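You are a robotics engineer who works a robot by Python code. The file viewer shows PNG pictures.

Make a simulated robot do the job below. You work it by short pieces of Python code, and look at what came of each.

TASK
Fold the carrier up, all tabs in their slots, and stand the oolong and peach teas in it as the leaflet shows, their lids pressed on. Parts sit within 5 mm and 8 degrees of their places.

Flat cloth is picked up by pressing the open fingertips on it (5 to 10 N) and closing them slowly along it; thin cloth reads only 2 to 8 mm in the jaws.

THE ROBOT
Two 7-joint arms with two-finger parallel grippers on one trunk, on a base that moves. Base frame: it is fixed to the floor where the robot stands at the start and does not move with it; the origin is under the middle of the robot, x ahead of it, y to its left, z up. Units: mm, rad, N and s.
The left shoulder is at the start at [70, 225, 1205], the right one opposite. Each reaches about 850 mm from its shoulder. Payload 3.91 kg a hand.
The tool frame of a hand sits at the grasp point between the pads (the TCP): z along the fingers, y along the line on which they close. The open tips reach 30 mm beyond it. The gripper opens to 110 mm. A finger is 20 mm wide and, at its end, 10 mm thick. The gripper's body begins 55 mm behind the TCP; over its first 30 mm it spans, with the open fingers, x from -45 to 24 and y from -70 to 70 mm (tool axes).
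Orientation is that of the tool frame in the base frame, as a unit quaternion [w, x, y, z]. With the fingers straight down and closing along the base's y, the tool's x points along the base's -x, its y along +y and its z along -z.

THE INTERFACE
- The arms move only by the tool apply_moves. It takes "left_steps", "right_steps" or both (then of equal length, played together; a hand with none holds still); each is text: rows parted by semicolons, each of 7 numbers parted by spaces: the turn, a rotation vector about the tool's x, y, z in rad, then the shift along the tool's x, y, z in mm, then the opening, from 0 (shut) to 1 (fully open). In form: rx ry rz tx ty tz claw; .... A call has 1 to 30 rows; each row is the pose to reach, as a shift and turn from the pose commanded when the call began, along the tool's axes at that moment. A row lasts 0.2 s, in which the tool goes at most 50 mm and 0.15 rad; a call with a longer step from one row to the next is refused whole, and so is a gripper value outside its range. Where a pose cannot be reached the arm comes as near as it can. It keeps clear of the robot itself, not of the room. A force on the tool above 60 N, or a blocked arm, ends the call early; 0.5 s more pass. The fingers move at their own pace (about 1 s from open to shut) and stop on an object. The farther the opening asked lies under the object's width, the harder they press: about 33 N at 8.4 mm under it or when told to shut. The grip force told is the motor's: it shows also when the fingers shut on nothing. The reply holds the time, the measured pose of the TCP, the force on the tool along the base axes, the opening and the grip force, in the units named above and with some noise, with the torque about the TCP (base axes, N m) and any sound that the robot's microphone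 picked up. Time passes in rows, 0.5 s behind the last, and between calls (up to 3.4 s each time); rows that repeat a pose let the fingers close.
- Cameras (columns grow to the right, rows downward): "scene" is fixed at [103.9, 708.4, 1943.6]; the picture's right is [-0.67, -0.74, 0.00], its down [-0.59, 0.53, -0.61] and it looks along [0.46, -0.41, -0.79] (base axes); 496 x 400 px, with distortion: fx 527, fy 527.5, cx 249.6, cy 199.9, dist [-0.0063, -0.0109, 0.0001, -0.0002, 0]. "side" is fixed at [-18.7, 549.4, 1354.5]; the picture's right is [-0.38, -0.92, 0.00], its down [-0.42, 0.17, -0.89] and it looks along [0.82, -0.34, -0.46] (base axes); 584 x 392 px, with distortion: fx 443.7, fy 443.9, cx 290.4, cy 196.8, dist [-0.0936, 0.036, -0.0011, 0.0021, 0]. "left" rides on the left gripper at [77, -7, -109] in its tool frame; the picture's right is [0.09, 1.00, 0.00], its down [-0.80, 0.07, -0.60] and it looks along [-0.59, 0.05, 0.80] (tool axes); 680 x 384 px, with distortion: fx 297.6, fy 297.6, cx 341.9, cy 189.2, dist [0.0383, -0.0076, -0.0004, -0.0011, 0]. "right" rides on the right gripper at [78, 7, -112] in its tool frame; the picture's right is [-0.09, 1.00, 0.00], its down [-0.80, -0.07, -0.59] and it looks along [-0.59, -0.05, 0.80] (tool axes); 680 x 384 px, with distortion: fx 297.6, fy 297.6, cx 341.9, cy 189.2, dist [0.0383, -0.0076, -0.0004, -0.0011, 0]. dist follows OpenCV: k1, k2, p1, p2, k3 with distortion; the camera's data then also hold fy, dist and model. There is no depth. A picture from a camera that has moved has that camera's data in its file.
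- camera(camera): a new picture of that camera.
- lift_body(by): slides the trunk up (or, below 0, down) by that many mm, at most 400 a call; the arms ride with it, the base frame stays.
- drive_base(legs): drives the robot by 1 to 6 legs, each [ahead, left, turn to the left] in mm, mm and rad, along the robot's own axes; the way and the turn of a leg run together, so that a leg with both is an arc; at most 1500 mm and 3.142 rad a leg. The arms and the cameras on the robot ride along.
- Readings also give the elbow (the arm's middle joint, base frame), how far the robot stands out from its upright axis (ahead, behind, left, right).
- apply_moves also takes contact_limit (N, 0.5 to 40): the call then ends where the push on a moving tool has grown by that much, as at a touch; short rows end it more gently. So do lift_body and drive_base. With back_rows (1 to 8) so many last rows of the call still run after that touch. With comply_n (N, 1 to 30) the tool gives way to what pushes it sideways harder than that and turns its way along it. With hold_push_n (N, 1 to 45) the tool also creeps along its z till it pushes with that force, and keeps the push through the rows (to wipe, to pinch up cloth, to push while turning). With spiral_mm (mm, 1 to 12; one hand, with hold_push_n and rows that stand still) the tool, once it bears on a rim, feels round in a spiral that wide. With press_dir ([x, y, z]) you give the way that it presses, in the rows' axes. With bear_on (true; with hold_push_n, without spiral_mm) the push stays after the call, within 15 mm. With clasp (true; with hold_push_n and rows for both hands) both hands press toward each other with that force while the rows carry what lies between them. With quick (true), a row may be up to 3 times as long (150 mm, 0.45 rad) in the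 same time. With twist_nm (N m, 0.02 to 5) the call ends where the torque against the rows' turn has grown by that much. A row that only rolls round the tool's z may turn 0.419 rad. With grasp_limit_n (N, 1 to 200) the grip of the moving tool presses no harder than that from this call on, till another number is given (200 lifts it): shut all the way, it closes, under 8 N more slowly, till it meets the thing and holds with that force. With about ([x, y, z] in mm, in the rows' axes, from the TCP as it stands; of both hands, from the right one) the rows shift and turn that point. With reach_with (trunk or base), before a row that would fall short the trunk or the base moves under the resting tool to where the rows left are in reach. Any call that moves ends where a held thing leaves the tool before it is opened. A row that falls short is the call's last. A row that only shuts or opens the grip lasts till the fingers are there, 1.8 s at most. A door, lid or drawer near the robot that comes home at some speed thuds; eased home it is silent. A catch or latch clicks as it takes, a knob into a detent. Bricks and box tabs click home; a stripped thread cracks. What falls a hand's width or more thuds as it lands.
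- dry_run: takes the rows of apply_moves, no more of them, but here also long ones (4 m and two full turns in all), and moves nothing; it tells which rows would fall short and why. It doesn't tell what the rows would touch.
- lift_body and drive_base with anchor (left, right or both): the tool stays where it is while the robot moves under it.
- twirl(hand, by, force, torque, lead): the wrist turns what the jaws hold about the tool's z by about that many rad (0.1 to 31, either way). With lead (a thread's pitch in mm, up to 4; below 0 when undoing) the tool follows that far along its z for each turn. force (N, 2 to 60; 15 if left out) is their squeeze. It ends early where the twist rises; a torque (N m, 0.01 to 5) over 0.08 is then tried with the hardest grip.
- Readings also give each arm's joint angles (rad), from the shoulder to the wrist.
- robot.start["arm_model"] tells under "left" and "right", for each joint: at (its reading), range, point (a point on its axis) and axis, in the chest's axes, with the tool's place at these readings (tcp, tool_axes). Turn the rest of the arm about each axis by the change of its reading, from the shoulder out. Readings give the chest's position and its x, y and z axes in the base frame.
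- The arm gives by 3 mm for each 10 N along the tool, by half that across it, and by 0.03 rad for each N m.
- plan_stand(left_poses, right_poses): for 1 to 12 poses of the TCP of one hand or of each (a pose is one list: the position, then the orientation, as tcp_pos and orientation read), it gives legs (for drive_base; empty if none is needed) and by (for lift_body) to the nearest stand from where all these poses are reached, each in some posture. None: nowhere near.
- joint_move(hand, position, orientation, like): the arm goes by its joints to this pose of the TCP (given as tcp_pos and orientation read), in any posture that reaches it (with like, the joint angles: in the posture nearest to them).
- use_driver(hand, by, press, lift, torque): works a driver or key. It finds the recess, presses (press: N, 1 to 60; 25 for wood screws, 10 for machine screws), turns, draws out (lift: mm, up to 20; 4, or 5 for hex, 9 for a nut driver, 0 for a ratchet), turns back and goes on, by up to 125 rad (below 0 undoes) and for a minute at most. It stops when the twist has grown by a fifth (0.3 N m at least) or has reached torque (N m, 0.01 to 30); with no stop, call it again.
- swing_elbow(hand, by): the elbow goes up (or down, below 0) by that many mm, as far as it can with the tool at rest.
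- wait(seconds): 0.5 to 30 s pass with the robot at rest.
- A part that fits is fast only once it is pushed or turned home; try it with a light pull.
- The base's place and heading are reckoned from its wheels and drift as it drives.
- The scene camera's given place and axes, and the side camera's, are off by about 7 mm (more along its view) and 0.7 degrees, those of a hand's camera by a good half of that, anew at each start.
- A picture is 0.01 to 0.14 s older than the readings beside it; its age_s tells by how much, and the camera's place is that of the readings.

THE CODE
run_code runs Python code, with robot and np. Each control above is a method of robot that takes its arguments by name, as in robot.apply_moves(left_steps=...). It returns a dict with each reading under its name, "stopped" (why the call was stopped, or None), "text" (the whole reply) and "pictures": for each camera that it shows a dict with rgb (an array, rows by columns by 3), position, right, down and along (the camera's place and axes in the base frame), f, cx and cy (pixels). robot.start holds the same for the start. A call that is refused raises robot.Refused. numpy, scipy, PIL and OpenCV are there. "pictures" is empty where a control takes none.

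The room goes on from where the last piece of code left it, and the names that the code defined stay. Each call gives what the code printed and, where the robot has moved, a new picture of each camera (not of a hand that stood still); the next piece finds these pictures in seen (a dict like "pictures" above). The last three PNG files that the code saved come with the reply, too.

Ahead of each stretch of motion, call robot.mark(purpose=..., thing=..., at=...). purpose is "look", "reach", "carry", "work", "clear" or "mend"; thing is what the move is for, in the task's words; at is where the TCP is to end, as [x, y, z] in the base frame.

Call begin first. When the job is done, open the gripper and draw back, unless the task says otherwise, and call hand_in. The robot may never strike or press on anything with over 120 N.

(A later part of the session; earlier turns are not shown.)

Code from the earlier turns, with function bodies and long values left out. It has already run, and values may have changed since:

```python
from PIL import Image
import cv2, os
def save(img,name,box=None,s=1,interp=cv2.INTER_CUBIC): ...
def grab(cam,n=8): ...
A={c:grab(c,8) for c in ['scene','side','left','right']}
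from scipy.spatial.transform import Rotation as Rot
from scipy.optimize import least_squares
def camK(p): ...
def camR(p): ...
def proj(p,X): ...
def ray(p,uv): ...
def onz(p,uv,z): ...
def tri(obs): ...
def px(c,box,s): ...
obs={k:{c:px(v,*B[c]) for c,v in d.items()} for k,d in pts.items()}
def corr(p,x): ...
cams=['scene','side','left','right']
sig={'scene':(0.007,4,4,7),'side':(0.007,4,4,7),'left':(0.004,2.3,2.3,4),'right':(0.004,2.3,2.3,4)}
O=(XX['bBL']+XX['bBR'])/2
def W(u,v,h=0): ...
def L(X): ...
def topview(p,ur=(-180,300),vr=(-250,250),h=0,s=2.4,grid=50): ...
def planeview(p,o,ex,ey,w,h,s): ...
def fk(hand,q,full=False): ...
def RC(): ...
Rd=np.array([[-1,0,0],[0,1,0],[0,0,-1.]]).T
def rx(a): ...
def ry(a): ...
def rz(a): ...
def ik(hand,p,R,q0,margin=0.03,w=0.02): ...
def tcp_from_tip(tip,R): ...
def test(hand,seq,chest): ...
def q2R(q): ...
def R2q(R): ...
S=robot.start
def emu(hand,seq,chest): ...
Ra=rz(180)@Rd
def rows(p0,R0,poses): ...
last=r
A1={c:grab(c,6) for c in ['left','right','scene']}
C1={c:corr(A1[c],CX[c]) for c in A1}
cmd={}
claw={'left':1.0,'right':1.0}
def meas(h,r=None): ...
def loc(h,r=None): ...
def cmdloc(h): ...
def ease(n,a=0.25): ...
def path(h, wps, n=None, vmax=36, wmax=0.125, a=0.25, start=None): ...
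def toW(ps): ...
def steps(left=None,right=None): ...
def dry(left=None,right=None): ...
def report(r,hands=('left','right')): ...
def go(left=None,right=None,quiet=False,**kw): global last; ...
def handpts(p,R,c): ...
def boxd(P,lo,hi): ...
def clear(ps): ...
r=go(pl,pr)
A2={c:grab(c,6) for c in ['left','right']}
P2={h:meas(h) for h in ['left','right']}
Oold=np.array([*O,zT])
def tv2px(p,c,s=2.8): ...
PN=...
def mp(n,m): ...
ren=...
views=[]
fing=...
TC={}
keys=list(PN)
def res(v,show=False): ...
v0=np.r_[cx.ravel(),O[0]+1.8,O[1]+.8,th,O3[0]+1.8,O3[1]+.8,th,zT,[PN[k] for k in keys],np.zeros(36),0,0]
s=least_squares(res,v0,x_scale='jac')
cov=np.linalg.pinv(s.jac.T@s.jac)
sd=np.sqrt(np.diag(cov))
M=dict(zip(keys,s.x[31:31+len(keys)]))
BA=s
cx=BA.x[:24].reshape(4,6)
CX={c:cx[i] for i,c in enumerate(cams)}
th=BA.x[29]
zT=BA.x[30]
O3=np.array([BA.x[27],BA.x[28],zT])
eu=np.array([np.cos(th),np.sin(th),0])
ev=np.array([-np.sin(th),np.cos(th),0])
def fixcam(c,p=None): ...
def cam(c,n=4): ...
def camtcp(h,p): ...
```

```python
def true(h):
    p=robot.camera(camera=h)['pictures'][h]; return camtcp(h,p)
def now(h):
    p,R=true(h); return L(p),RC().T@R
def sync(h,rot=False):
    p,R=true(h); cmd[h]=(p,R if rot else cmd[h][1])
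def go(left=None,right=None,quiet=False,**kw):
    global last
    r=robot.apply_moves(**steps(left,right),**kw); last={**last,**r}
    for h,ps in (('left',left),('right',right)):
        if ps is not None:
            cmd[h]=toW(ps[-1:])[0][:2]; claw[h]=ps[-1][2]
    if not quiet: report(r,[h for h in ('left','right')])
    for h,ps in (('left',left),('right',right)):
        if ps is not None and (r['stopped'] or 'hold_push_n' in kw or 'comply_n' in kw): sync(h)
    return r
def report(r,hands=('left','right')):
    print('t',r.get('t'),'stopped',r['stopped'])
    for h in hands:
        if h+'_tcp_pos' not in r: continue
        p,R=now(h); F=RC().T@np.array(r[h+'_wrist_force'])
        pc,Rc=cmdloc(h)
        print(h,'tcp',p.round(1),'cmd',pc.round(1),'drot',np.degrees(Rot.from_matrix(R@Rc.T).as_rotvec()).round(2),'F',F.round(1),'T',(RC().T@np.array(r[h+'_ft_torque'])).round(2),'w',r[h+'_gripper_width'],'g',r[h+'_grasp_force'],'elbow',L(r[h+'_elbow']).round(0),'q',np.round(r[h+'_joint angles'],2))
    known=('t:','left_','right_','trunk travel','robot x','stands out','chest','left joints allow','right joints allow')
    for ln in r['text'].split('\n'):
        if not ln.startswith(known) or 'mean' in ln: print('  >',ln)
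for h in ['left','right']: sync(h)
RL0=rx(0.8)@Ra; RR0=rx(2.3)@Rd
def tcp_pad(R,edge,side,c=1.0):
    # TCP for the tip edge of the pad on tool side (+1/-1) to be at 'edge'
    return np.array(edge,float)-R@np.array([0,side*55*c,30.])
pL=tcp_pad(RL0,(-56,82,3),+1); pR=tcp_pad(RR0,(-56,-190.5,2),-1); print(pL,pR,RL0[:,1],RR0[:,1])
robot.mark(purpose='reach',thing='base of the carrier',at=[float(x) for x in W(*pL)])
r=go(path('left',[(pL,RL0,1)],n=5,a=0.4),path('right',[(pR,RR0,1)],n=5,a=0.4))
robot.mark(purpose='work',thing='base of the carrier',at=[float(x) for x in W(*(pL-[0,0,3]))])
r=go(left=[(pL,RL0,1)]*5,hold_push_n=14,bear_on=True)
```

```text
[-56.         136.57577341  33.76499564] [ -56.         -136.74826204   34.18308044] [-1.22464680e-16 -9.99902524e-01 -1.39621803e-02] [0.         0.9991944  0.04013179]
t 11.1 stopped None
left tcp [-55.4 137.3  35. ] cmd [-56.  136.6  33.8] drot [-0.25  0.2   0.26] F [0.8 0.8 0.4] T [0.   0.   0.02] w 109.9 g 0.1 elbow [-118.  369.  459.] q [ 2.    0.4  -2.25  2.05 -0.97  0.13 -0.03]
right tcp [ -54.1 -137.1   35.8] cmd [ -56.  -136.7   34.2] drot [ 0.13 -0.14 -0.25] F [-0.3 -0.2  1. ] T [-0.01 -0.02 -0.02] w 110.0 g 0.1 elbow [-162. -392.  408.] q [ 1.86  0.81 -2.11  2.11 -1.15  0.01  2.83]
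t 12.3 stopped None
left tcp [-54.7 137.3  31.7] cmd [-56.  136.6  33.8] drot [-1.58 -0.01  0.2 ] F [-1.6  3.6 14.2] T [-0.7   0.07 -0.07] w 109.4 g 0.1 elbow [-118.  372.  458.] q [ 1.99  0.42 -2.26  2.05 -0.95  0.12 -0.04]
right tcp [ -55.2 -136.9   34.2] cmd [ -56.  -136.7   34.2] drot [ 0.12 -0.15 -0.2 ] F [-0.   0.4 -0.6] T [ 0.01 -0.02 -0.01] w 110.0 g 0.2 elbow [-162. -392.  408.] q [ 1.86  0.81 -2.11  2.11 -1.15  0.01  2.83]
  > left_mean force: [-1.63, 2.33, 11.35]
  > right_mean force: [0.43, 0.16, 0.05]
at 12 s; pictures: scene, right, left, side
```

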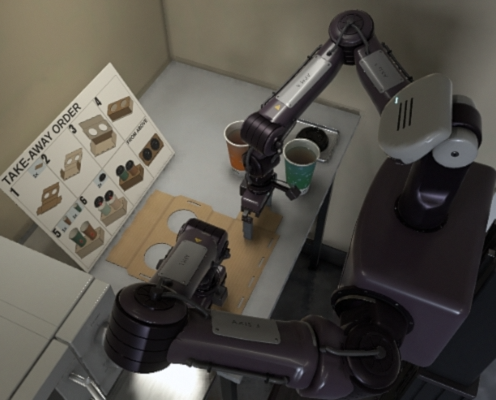

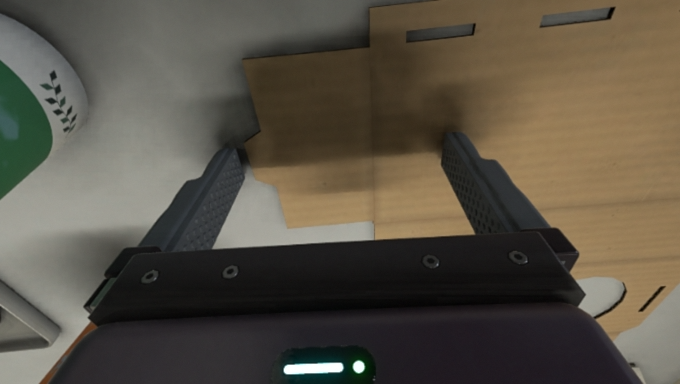

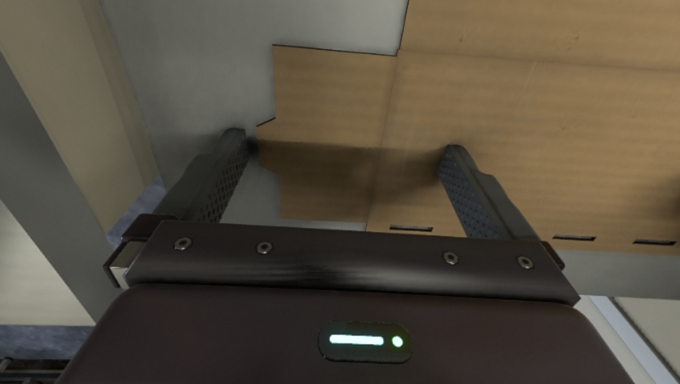

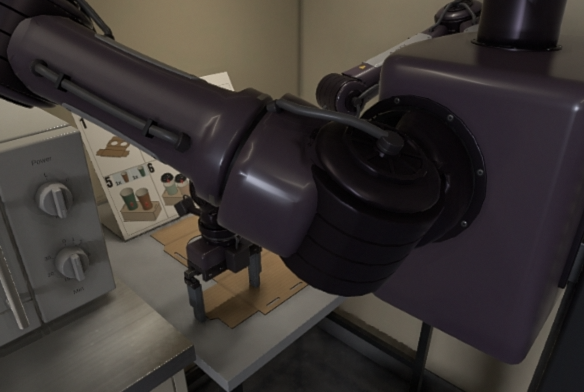

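```python
robot.mark(purpose='reach',thing='right end flap',at=[float(x) for x in W(*(pR-[0,0,3]))])
r=go(right=[(pR-[0,0,d],RR0,1) for d in (1,2,3,4,5,6,7)],contact_limit=2.5)
def tipedge(h,side,c=None):
    p,R=now(h); c=last[h+'_gripper_width']/110 if c is None else c
    return p+R@np.array([0,side*55*c,30.])
print('outer',tipedge('right',-1).round(1),'inner',tipedge('right',1).round(1),'left inner',tipedge('left',1).round(1))
p=cam('right'); save(p['rgb'],'a.png',(190,100,310,220),8)
```

```text
t 13.7 stopped stopped in row 4 (right hand): the force on the tool changed by as much as was asked; the commanded pose now lies on the row's line, as far along as the tool got
left tcp [-54.7 137.4  31.7] cmd [-54.7 137.3  31.7] drot [-1.62 -0.03  0.2 ] F [-1.   3.3 12.6] T [-0.71  0.07 -0.04] w 109.4 g 0.1 elbow [-120.  374.  457.] q [ 1.99  0.42 -2.26  2.05 -0.95  0.12 -0.04]
right tcp [ -54.2 -138.1   32.5] cmd [ -56.  -136.7   27.2] drot [-0.09 -0.05 -0.3 ] F [-1.1 -0.3  0.7] T [-0.1   0.07 -0.09] w 110.0 g 0.1 elbow [-163. -391.  404.] q [ 1.85  0.8  -2.11  2.1  -1.15  0.01  2.83]
  > stopped in row 4 (right hand): the force on the tool changed by as much as was asked; the commanded pose now lies on the row's line, as far along as the tool got
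outer [ -54.5 -191.9    0.4] inner [-53.9 -82.    4.7] left inner [-54.5  82.3   2.5]
at 14 s; pictures: scene, side, a.png
```

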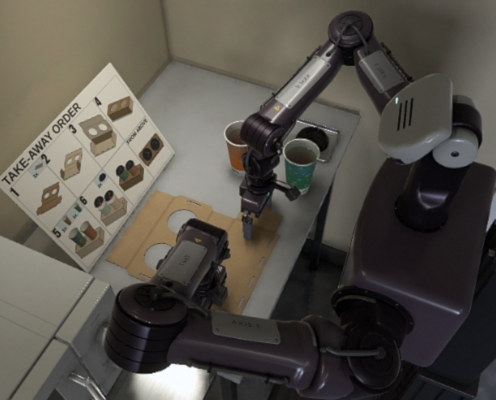

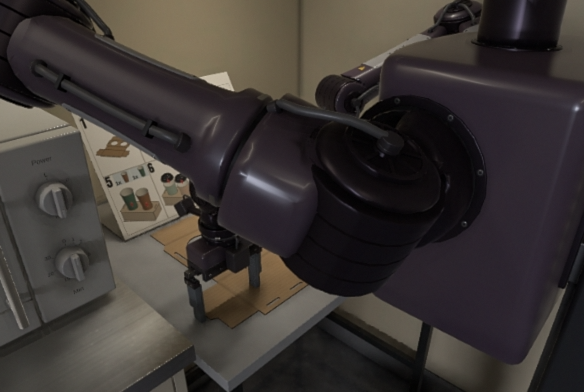

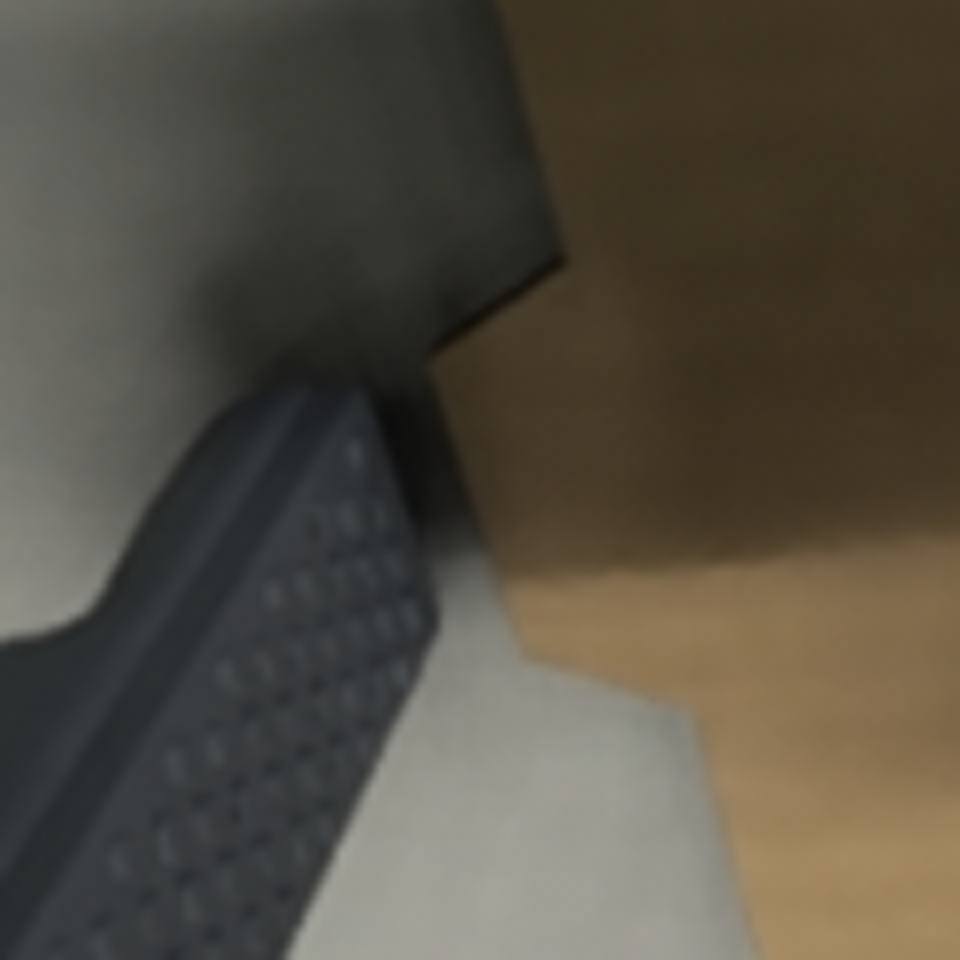

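```python
def pdir(h,d):
    d=RC()@np.array(d,float); d=cmd[h][1].T@d; return [float(x) for x in d/np.linalg.norm(d)]
p,_=cmdloc('right')
robot.mark(purpose='work',thing='right end flap',at=[float(x) for x in W(*(p+[0,6,0]))])
r=go(right=[(p+[0,d,0.15],RR0,1) for d in (2,4,4,4,4)],hold_push_n=6,press_dir=pdir('right',(0,1,0)))
print('outer',tipedge('right',-1).round(1),'inner',tipedge('right',1).round(1),'left inner',tipedge('left',1).round(1))
p=cam('right'); save(p['rgb'],'a.png',(190,100,310,220),8)
```

```text
t 14.9 stopped None
left tcp [-54.7 137.2  31.8] cmd [-54.7 137.3  31.7] drot [-1.5   0.01  0.18] F [-0.9  4.7 13.7] T [-0.7   0.02 -0.05] w 109.2 g 0.0 elbow [-119.  374.  459.] q [ 1.99  0.42 -2.26  2.05 -0.95  0.12 -0.04]
right tcp [ -54.  -132.    31.9] cmd [ -54.2 -134.1   32.7] drot [-0.4  -0.18 -0.08] F [ 0.5 -5.5  0. ] T [-0.18 -0.03  0.01] w 110.0 g 0.0 elbow [-157. -389.  406.] q [ 1.84  0.78 -2.1   2.1  -1.15  0.01  2.85]
  > left_mean force: [-3.03, 4.04, 14.18]
  > right_mean force: [2.56, -4.53, -0.1]
outer [-5.40e+01 -1.86e+02  1.00e-01] inner [-53.9 -76.1   3.7] left inner [-54.5  82.2   2.5]
at 15 s; pictures: scene, right, side, a.png
```

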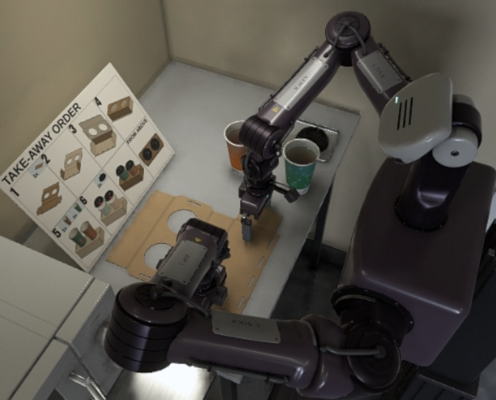

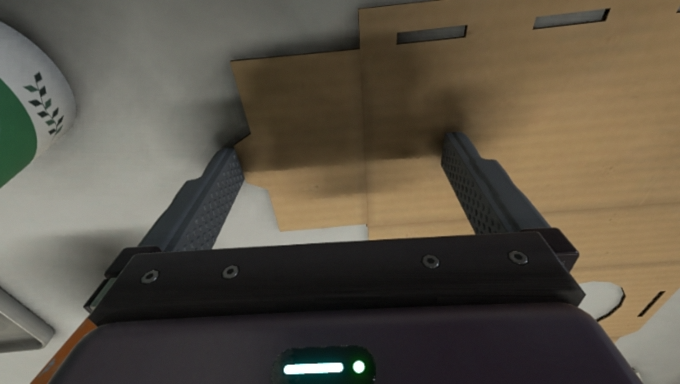

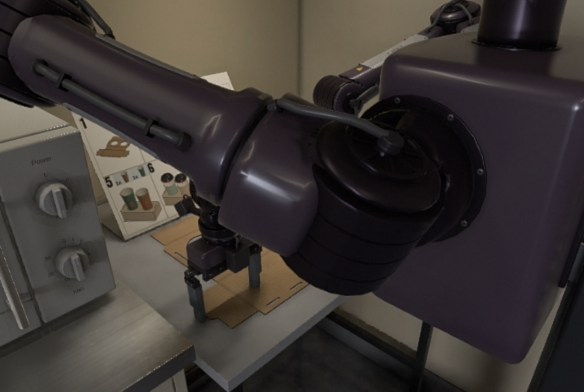

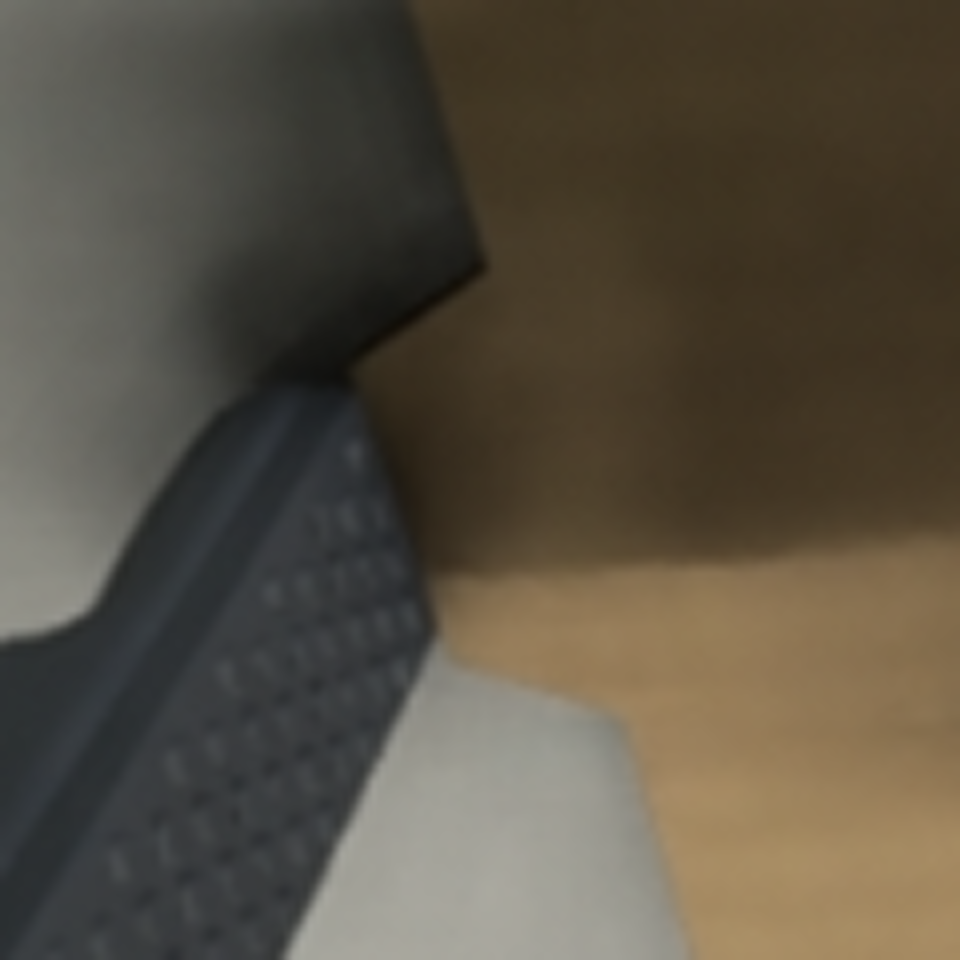

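```python
pc,_=cmdloc('right'); pR_touch=pc.copy()
ths=np.radians(45*ease(10,0.3))
ps=[(pc+[0,68.5*(1-np.cos(t))-1.0*np.sin(t),68.5*np.sin(t)],RR0,1) for t in ths]
robot.mark(purpose='work',thing='right end flap',at=[float(x) for x in W(*ps[-1][0])])
r=go(right=ps,hold_push_n=5,press_dir=pdir('right',(0,1,0)))
print('outer',tipedge('right',-1).round(1))
```

```text
t 17.2 stopped None
left tcp [-54.7 137.4  31.7] cmd [-54.7 137.3  31.7] drot [-1.63  0.    0.18] F [-1.6  2.7 13.5] T [-0.7   0.03 -0.01] w 109.3 g 0.1 elbow [-119.  374.  459.] q [ 1.99  0.42 -2.26  2.05 -0.95  0.12 -0.04]
right tcp [ -54.9 -106.7   81.5] cmd [ -54.  -112.7   80.3] drot [ 0.08 -0.28 -0.14] F [-0.7  0.7 -0.1] T [-0.01 -0.01 -0.01] w 110.0 g 0.0 elbow [-154. -375.  428.] q [ 1.92  0.74 -2.    2.14 -1.24  0.12  2.94]
outer [ -54.9 -160.4   49.2]
at 17 s; pictures: scene, right, side
```

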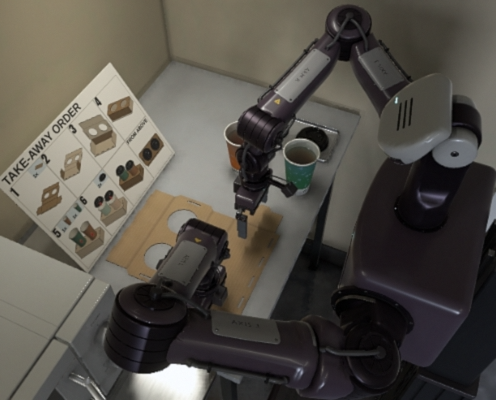

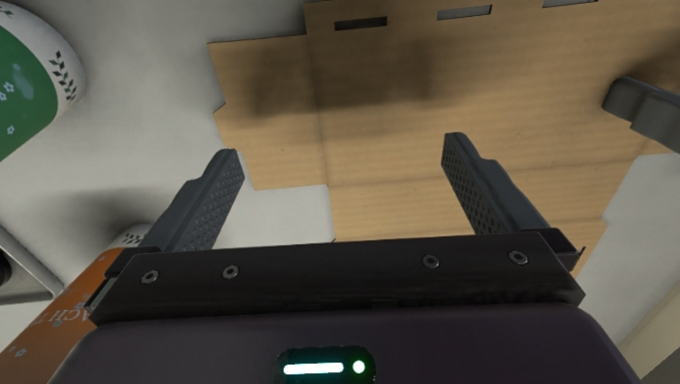

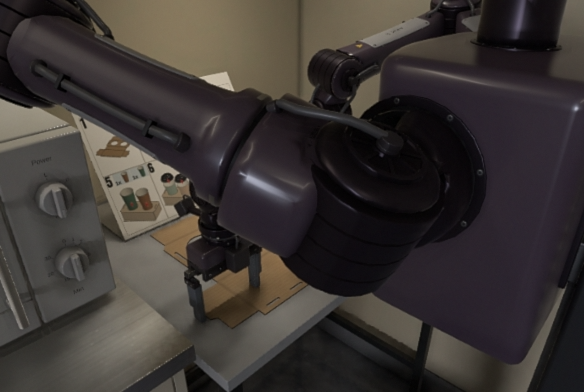

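```python
def flap_outline(sg,ang,h0=0):
    t=np.radians(ang); hw=M['hw']; out=[]
    for u,v in [(M['uf0'],hw),(M['uf0'],M['vf']),(M['um']-M['tr'],M['vf']),(M['um']-M['tt'],M['vt']),(M['um']+M['tt'],M['vt']),(M['um']+M['tr'],M['vf']),(M['uf1'],M['vf']),(M['uf1'],hw)]:
        r_=v-hw; out.append((u,sg*(hw+r_*np.cos(t)),h0+r_*np.sin(t)))
    return np.array(out)
def Wm(P): return O3+np.array(P,float)@RC().T
def overlay(p,polys,name,box=None,s=2,gain=1.0):
    box=box or (0,0,p['rgb'].shape[1],p['rgb'].shape[0])
    im=np.clip(p['rgb'][box[1]:box[3],box[0]:box[2]]*float(gain),0,255).astype(np.uint8)
    im=cv2.resize(im,None,fx=s,fy=s,interpolation=cv2.INTER_CUBIC)
    for P,col in polys:
        P=np.array(P,float); Q=np.vstack([np.linspace(P[i],P[i+1],8) for i in range(len(P)-1)]) if len(P)>1 else P
        X=Wm(Q); ok=((X-p['position'])@camR(p)[2])>20
        uv=(proj(p,X)-np.array(box[:2])+0.5)*s-0.5
        uv=uv[ok]
        if len(uv)>1 and np.abs(uv).max()<1e5: cv2.polylines(im,[np.round(uv*16).astype(np.int32)],False,col,1,cv2.LINE_AA,4)
        elif len(uv)==1: cv2.drawMarker(im,tuple(int(x) for x in uv[0]),col,cv2.MARKER_CROSS,11,1)
    Image.fromarray(im).save(name)
p=cam('right')
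overlay(p,[(flap_outline(-1,a),c) for a,c in ((0,(0,255,0)),(10,(0,255,255)),(20,(255,0,255)))],'a.png',(180,0,400,220),5)
q=cam('scene')
overlay(q,[(flap_outline(-1,a),c) for a,c in ((0,(0,255,0)),(20,(255,0,255)))],'b.png',(210,180,310,260),10)
```

```text
at 17 s; pictures: a.png, b.png
```

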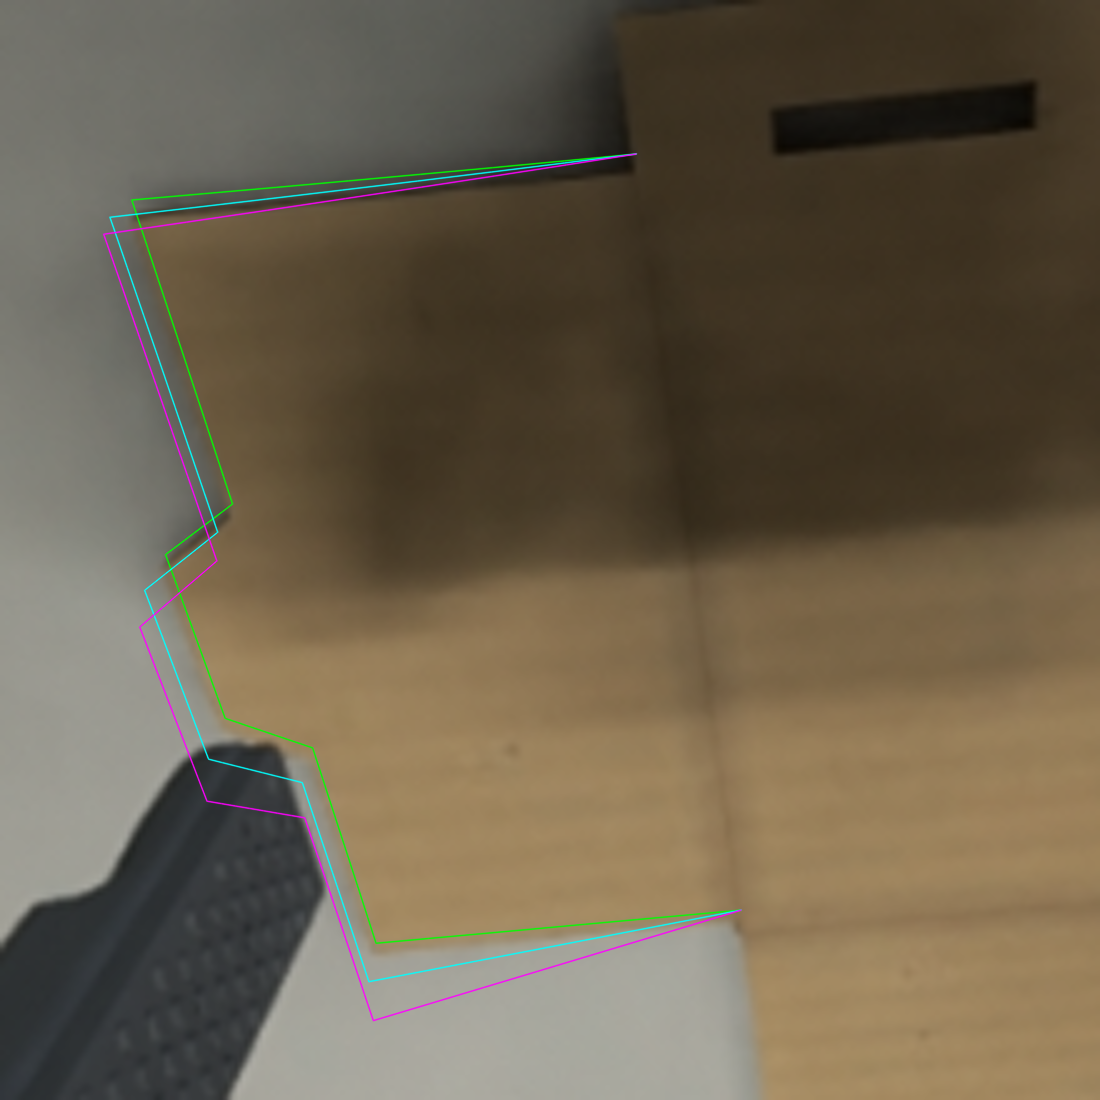

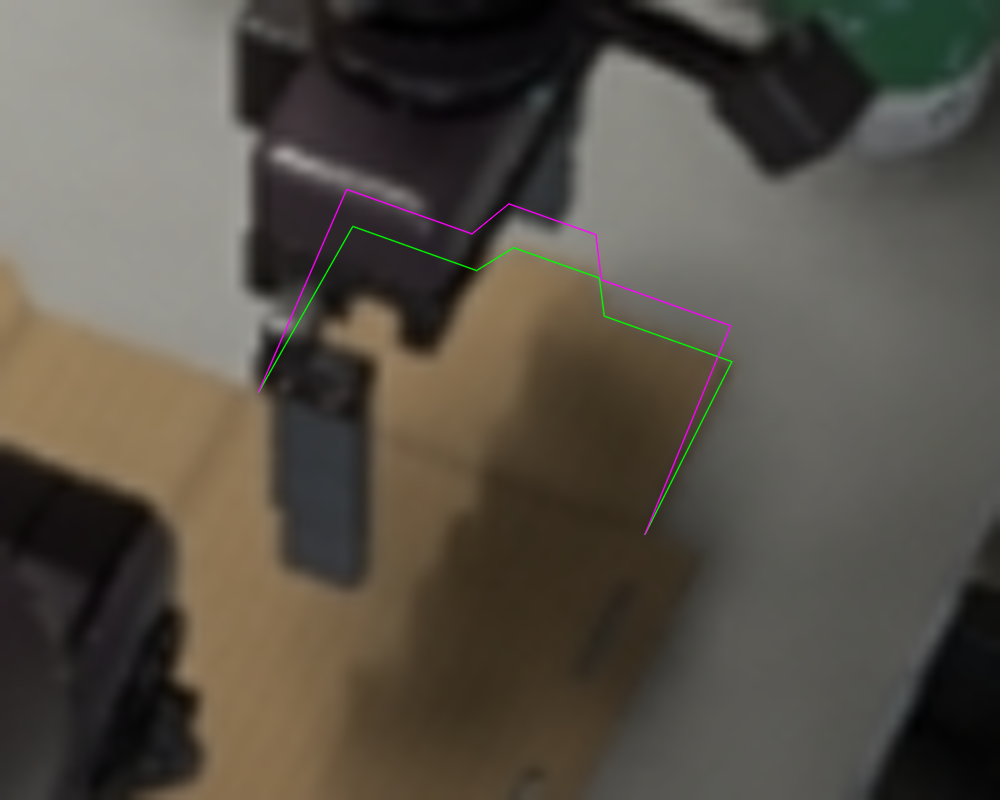

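```python
from scipy.ndimage import map_coordinates
TH=2.3   # board thickness
def model(st):
    # st: du,dv,dth(deg),aL,aR,c1,c2,c3,h0 -> dict of polylines (upper/inner face), carrier frame
    hw=M['hw']; P={}
    P['lip']=[(M['uf0'],hw,0),(M['uF'],hw,0),(M['uF'],-hw,0),(M['uf0'],-hw,0)]
    for i,c in enumerate((86.4,28.8,-28.8,-86.4)): P[f'slot{i}']=[(M['s0'],c+15,0),(M['s0'],c-15,0),(M['s1'],c-15,0),(M['s1'],c+15,0),(M['s0'],c+15,0)]
    P['flapL']=flap_outline(1,st['aL']); P['flapR']=flap_outline(-1,st['aR'])
    a1=np.radians(st['c1']); a2=a1+np.radians(st['c2']); a3=a2+np.radians(st['c3'])
    d=lambda a:np.array([np.cos(a),0,np.sin(a)]); V=np.array([0,1.,0])
    p1=np.zeros(3); p2=p1+M['c2']*d(a1); Lt=M['c3']-M['c2']; p3=p2+Lt*d(a2); Lf=M['uE']-M['c3']
    for sg,n in ((1,'L'),(-1,'R')):
        P['back'+n]=[p1+sg*hw*V,p2+sg*hw*V]
        P['top'+n]=[p2+sg*hw*V,p2+10.5*d(a2)+sg*129*V,p3-10.5*d(a2)+sg*129*V,p3+sg*hw*V]
        P['front'+n]=[p3+sg*hw*V,p3+Lf*d(a3)+sg*hw*V]
        P['tslot'+n]=[p2+(u-M['c2'])*d(a2)+sg*v*V for u,v in ((M['tu0'],M['tv0']),(M['tu1'],M['tv0']),(M['tu1'],M['tv1']),(M['tu0'],M['tv1']),(M['tu0'],M['tv0']))]
        P['hole'+n]=[p2+(55.6+38.3*np.cos(t))*d(a2)+(sg*55.9+38.3*np.sin(t))*V for t in np.linspace(0,2*np.pi,25)]
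    e=[(0,hw)]
    for c in (86.4,28.8,-28.8,-86.4): e+=[(0,c+13.5),(3,c+12.5),(3,c-12.5),(0,c-13.5)]
    e+=[(0,-hw)]
    P['edge']=[p3+(Lf+a)*d(a3)+v*V for a,v in e]
    for k,p in (('k1',p1),('k2',p2),('k3',p3)): P[k]=[p+hw*V,p-hw*V]
    Rm=rz(st['dth']); return {k:np.array(v,float)@Rm.T+[st['du'],st['dv'],st['h0']] for k,v in P.items()}
ST=dict(du=0,dv=0,dth=0,aL=0,aR=0,c1=0,c2=0,c3=0,h0=0)
def brown(p):
    f=p.get('f32',p['rgb']).astype(float); f=cv2.GaussianBlur(f,(0,0),0.5); return (f[...,0]-f[...,2])/(f.sum(2)+10)
def samples(st,parts,step=4):
    m=model(st); X=[];T=[]
    for k in parts:
        P=m[k]; P0=model(ST0)[k] if False else None
        for i in range(len(P)-1):
            n=NS.setdefault((k,i),max(1,int(np.linalg.norm(P[i+1]-P[i])/step)))
            for t in (np.arange(n)+0.5)/n:
                X.append(P[i]+t*(P[i+1]-P[i])); T.append(P[i+1]-P[i])
    T=np.array(T); return np.array(X),T/np.linalg.norm(T,axis=1)[:,None]
NS={}
def fit(pics,st,free,parts,win=(7,4,2.5),verbose=True):
    st=dict(st); Bs=[brown(p) for p in pics]
    for w in win:
        X,T=samples(st,parts); ob=[]
        for p,b in zip(pics,Bs):
            front=((Wm(X)-p['position'])@camR(p)[2])>20
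            uv=proj(p,Wm(X)); t=proj(p,Wm(X+T*0.5))-uv; t/=np.linalg.norm(t,axis=1)[:,None]+1e-9; nrm=np.c_[-t[:,1],t[:,0]]
            ss=np.arange(-w-2,w+2.01,0.25); Q=uv[:,None]+nrm[:,None]*ss[None,:,None]
            pr=map_coordinates(b,[Q[...,1],Q[...,0]],order=1,cval=np.nan)
            g=np.abs(pr[:,8:]-pr[:,:-8]); g=np.nan_to_num(g); i=g.argmax(1); gm=g.max(1); sm=ss[4:-4]
            wg=np.where((g>0.6*gm[:,None])&(np.abs(sm[None]-sm[i][:,None])<1.6),g,0); off=(wg*sm).sum(1)/(wg.sum(1)+1e-9)
            ok=front&(gm>0.07)&(np.abs(off)<w)&~np.isnan(pr).any(1)
            ob.append((ok,uv+nrm*off[:,None],nrm))
        def f(x):
            s2={**st,**dict(zip(free,x))}; X,_=samples(s2,parts)
            return np.concatenate([((proj(p,Wm(X))-e)*n).sum(1)[ok] for p,(ok,e,n) in zip(pics,ob)])
        s=least_squares(f,[st[k] for k in free],loss='cauchy',f_scale=0.6,diff_step=None,x_scale=1.0)
        st.update(dict(zip(free,s.x)))
    if verbose: print({k:round(float(st[k]),2) for k in free},'n',len(s.fun),'med',np.median(np.abs(s.fun)).round(2))
    return st
def show(p,st,name,box=None,s=2,parts=None,gain=1.0,extra=[]):
    m=model(st); overlay(p,[(m[k],(0,255,255)) for k in (parts or m)]+extra,name,box,s,gain)
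base_parts=['lip','slot0','slot1','slot2','slot3','flapL','flapR','backL','backR']
pl_=cam('left'); pr_=cam('right')
for nm,pp in (('left A2',corr(A2['left'],CX['left'])),('right A2',corr(A2['right'],CX['right'])),('left',pl_),('right',pr_)):
    print(nm); s1=fit([pp],ST,['du','dv','dth','h0'],base_parts)
s1=fit([pl_,pr_],ST,['du','dv','dth','h0','aR'],base_parts)
show(pr_,s1,'a.png'); show(pl_,s1,'b.png')
```

```text
left A2
{'du': -0.27, 'dv': -0.46, 'dth': -0.04, 'h0': 0.34} n 138 med 0.15
right A2
{'du': -0.59, 'dv': -0.35, 'dth': 0.11, 'h0': -0.37} n 80 med 0.15
left
{'du': 0.44, 'dv': 0.05, 'dth': 0.13, 'h0': 0.17} n 112 med 0.23
right
{'du': 1.26, 'dv': -0.61, 'dth': -0.02, 'h0': 0.76} n 106 med 0.13
{'du': 0.69, 'dv': -0.15, 'dth': 0.17, 'h0': 0.46, 'aR': 0.9} n 215 med 0.25
at 17 s; pictures: a.png, b.png
```

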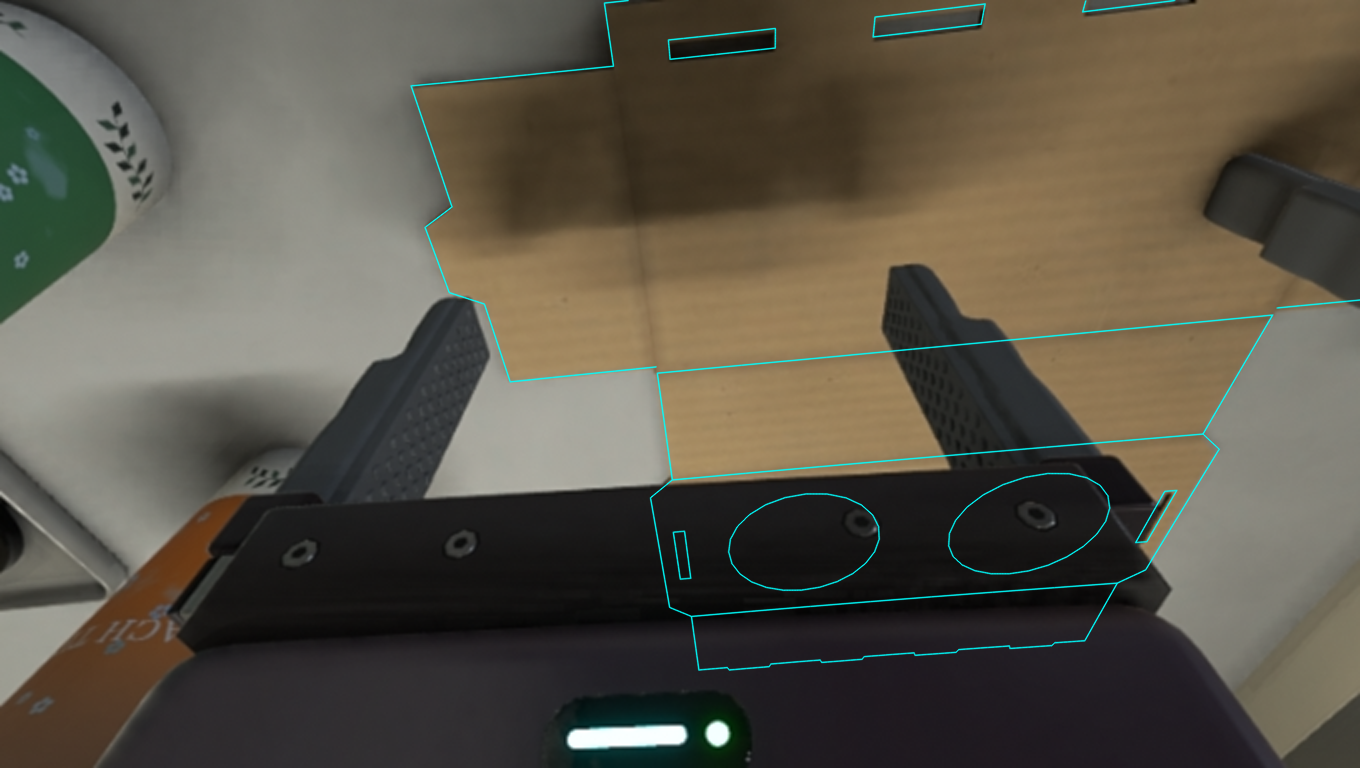

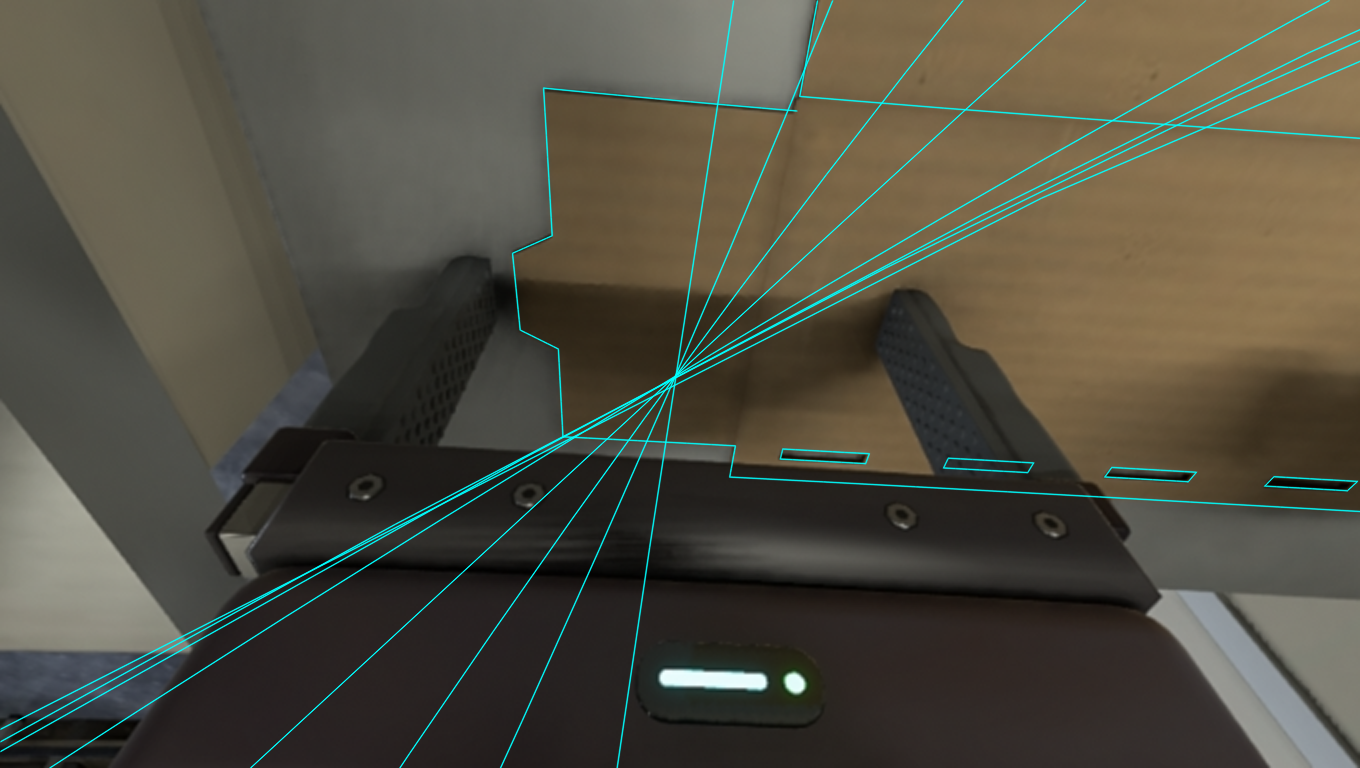

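```python
def overlay(p,polys,name,box=None,s=2,gain=1.0):
    box=box or (0,0,p['rgb'].shape[1],p['rgb'].shape[0])
    im=np.clip(p['rgb'][box[1]:box[3],box[0]:box[2]]*float(gain),0,255).astype(np.uint8)
    im=cv2.resize(im,None,fx=s,fy=s,interpolation=cv2.INTER_CUBIC)
    for P,col in polys:
        P=np.array(P,float); Q=np.vstack([np.linspace(P[i],P[i+1],8) for i in range(len(P)-1)]) if len(P)>1 else P
        X=Wm(Q); Y=(X-p['position'])@camR(p).T; ok=(Y[:,2]>20)&(np.hypot(Y[:,0],Y[:,1])<1.6*Y[:,2])
        uv=(proj(p,X)-np.array(box[:2])+0.5)*s-0.5
        if len(uv)==1:
            if ok[0]: cv2.drawMarker(im,tuple(int(x) for x in uv[0]),col,cv2.MARKER_CROSS,11,1)
        for i in range(len(uv)-1):
            if ok[i] and ok[i+1]: cv2.line(im,tuple(int(x) for x in np.round(uv[i]*16)),tuple(int(x) for x in np.round(uv[i+1]*16)),col,1,cv2.LINE_AA,4)
    Image.fromarray(im).save(name)
ST.update(du=0.7,dv=-0.2,dth=0.1,h0=0.4)
p0=np.array([-55.3,-135.0,32.3])
robot.mark(purpose='mend',thing='right end flap',at=[float(x) for x in W(*p0)])
ps=path('right',[(p0+[0,-2,14],RR0,1),(p0+[0,-0.5,0],RR0,1)],n=7,a=0.4)+[(p0+[0,0,-1.8],RR0,1),(p0+[0,2,-1.8],RR0,1),(p0+[0,4.3,-1.8],RR0,1),(p0+[0,4.3,-1.8],RR0,1),(p0+[0,4.3,-1.8],RR0,1)]
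r=go(right=ps)
print('outer',tipedge('right',-1).round(1),'inner',tipedge('right',1).round(1))
p=cam('right'); save(p['rgb'],'a.png',(190,100,310,220),8)
```

```text
t 19.7 stopped None
left tcp [-54.7 137.1  31.8] cmd [-54.7 137.3  31.7] drot [-1.53 -0.03  0.18] F [-0.6  3.7 13.4] T [-0.69  0.01 -0.06] w 109.4 g 0.0 elbow [-114.  370.  458.] q [ 1.99  0.42 -2.26  2.05 -0.95  0.12 -0.05]
right tcp [ -55.3 -132.3   31.3] cmd [ -55.3 -130.7   30.5] drot [-0.88 -0.21 -0.11] F [-0.2 -6.1  5.4] T [-0.45  0.03  0.04] w 110.0 g 0.1 elbow [-154. -389.  398.] q [ 1.81  0.79 -2.07  2.1  -1.18 -0.01  2.84]
  > left_mean force: [-2.14, 3.58, 13.95]
  > right_mean force: [2.73, -4.64, 5.88]
outer [-5.530e+01 -1.865e+02 -1.000e-01] inner [-55.1 -76.6   2.6]
at 20 s; pictures: scene, right, side, a.png
```

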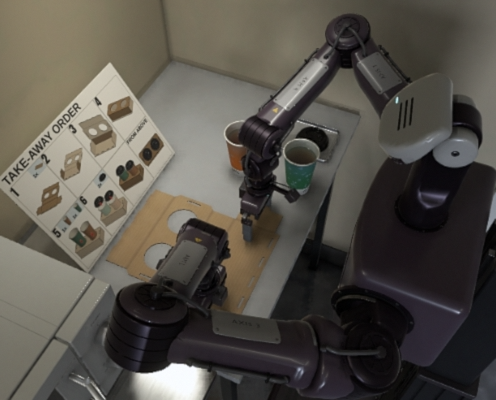

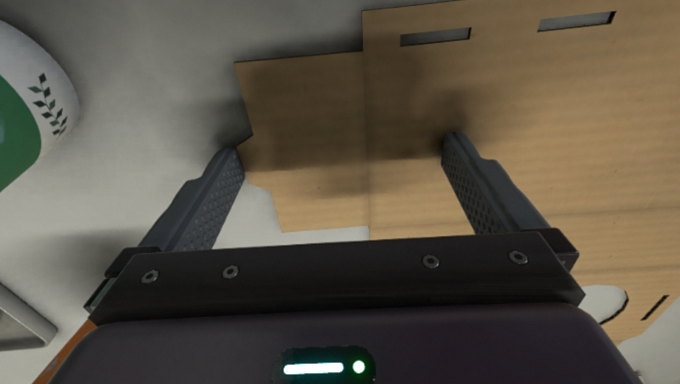

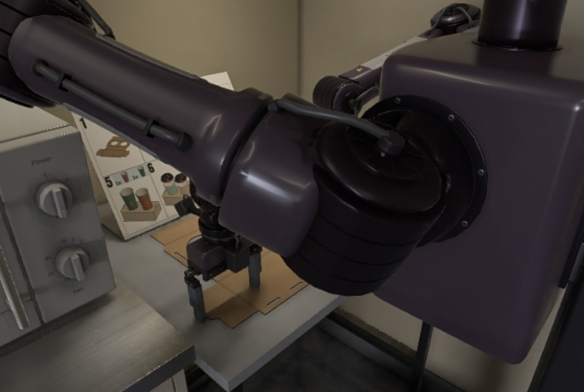

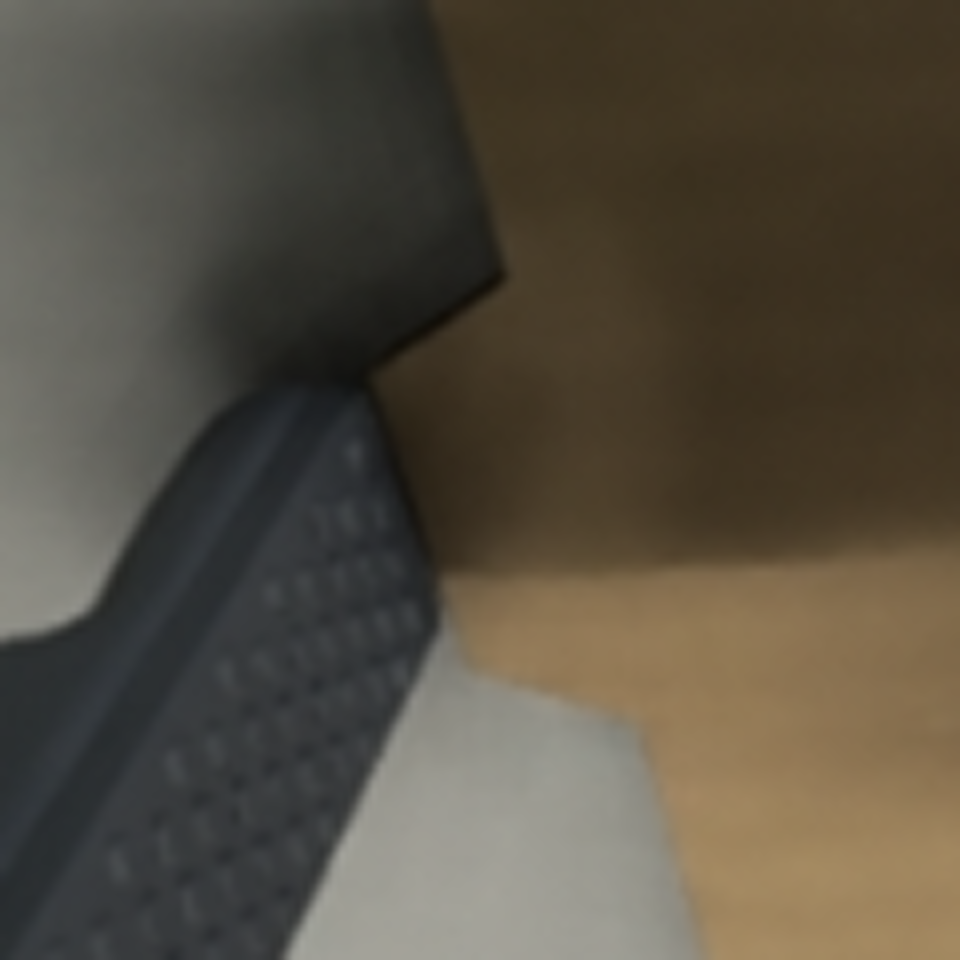

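```python
pc,_=cmdloc('right')
r=go(right=[(pc+[0,1.8,0],RR0,1)]*2,quiet=True); report(r,['right'])
p=cam('right'); save(p['rgb'],'a.png',(190,100,310,220),8)
pc,_=cmdloc('right')
r=go(right=[(pc+[0,-0.4,2.5],RR0,1),(pc+[0,-0.3,5.5],RR0,1),(pc+[0,0,8.5],RR0,1)],quiet=True); report(r,['right'])
print('outer',tipedge('right',-1).round(1),'inner',tipedge('right',1).round(1))
p=cam('right'); save(p['rgb'],'b.png',(190,100,310,220),8)
for a in (0,6): print(fit([p],{**ST,'aR':a},['du','dv','dth','h0','aR'],base_parts)['aR'])
```

```text
t 20.2 stopped None
right tcp [ -54.8 -132.1   30.2] cmd [ -55.3 -128.9   30.5] drot [-0.85 -0.12 -0.2 ] F [ 0.2 -7.2  6.1] T [-0.42  0.09  0.08] w 110.0 g 0.1 elbow [-155. -387.  404.] q [ 1.83  0.78 -2.09  2.1  -1.17  0.    2.85]
t 21.1 stopped None
right tcp [ -56.7 -132.4   37.6] cmd [ -55.3 -128.9   39. ] drot [-0.43 -0.12 -0.17] F [ 0.6 -6.   0.5] T [-0.24 -0.01  0.07] w 110.0 g 0.2 elbow [-157. -388.  405.] q [ 1.84  0.79 -2.08  2.11 -1.18  0.01  2.85]
outer [ -56.8 -186.4    5.8] inner [-56.5 -76.4   9.4]
{'du': -0.03, 'dv': -0.56, 'dth': -0.07, 'h0': 1.3, 'aR': 4.72} n 79 med 0.18
4.717128243934437
{'du': -0.04, 'dv': -0.56, 'dth': -0.06, 'h0': 1.31, 'aR': 4.65} n 78 med 0.17
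4.651486445175138
at 21 s; pictures: scene, right, side, a.png, b.png
```

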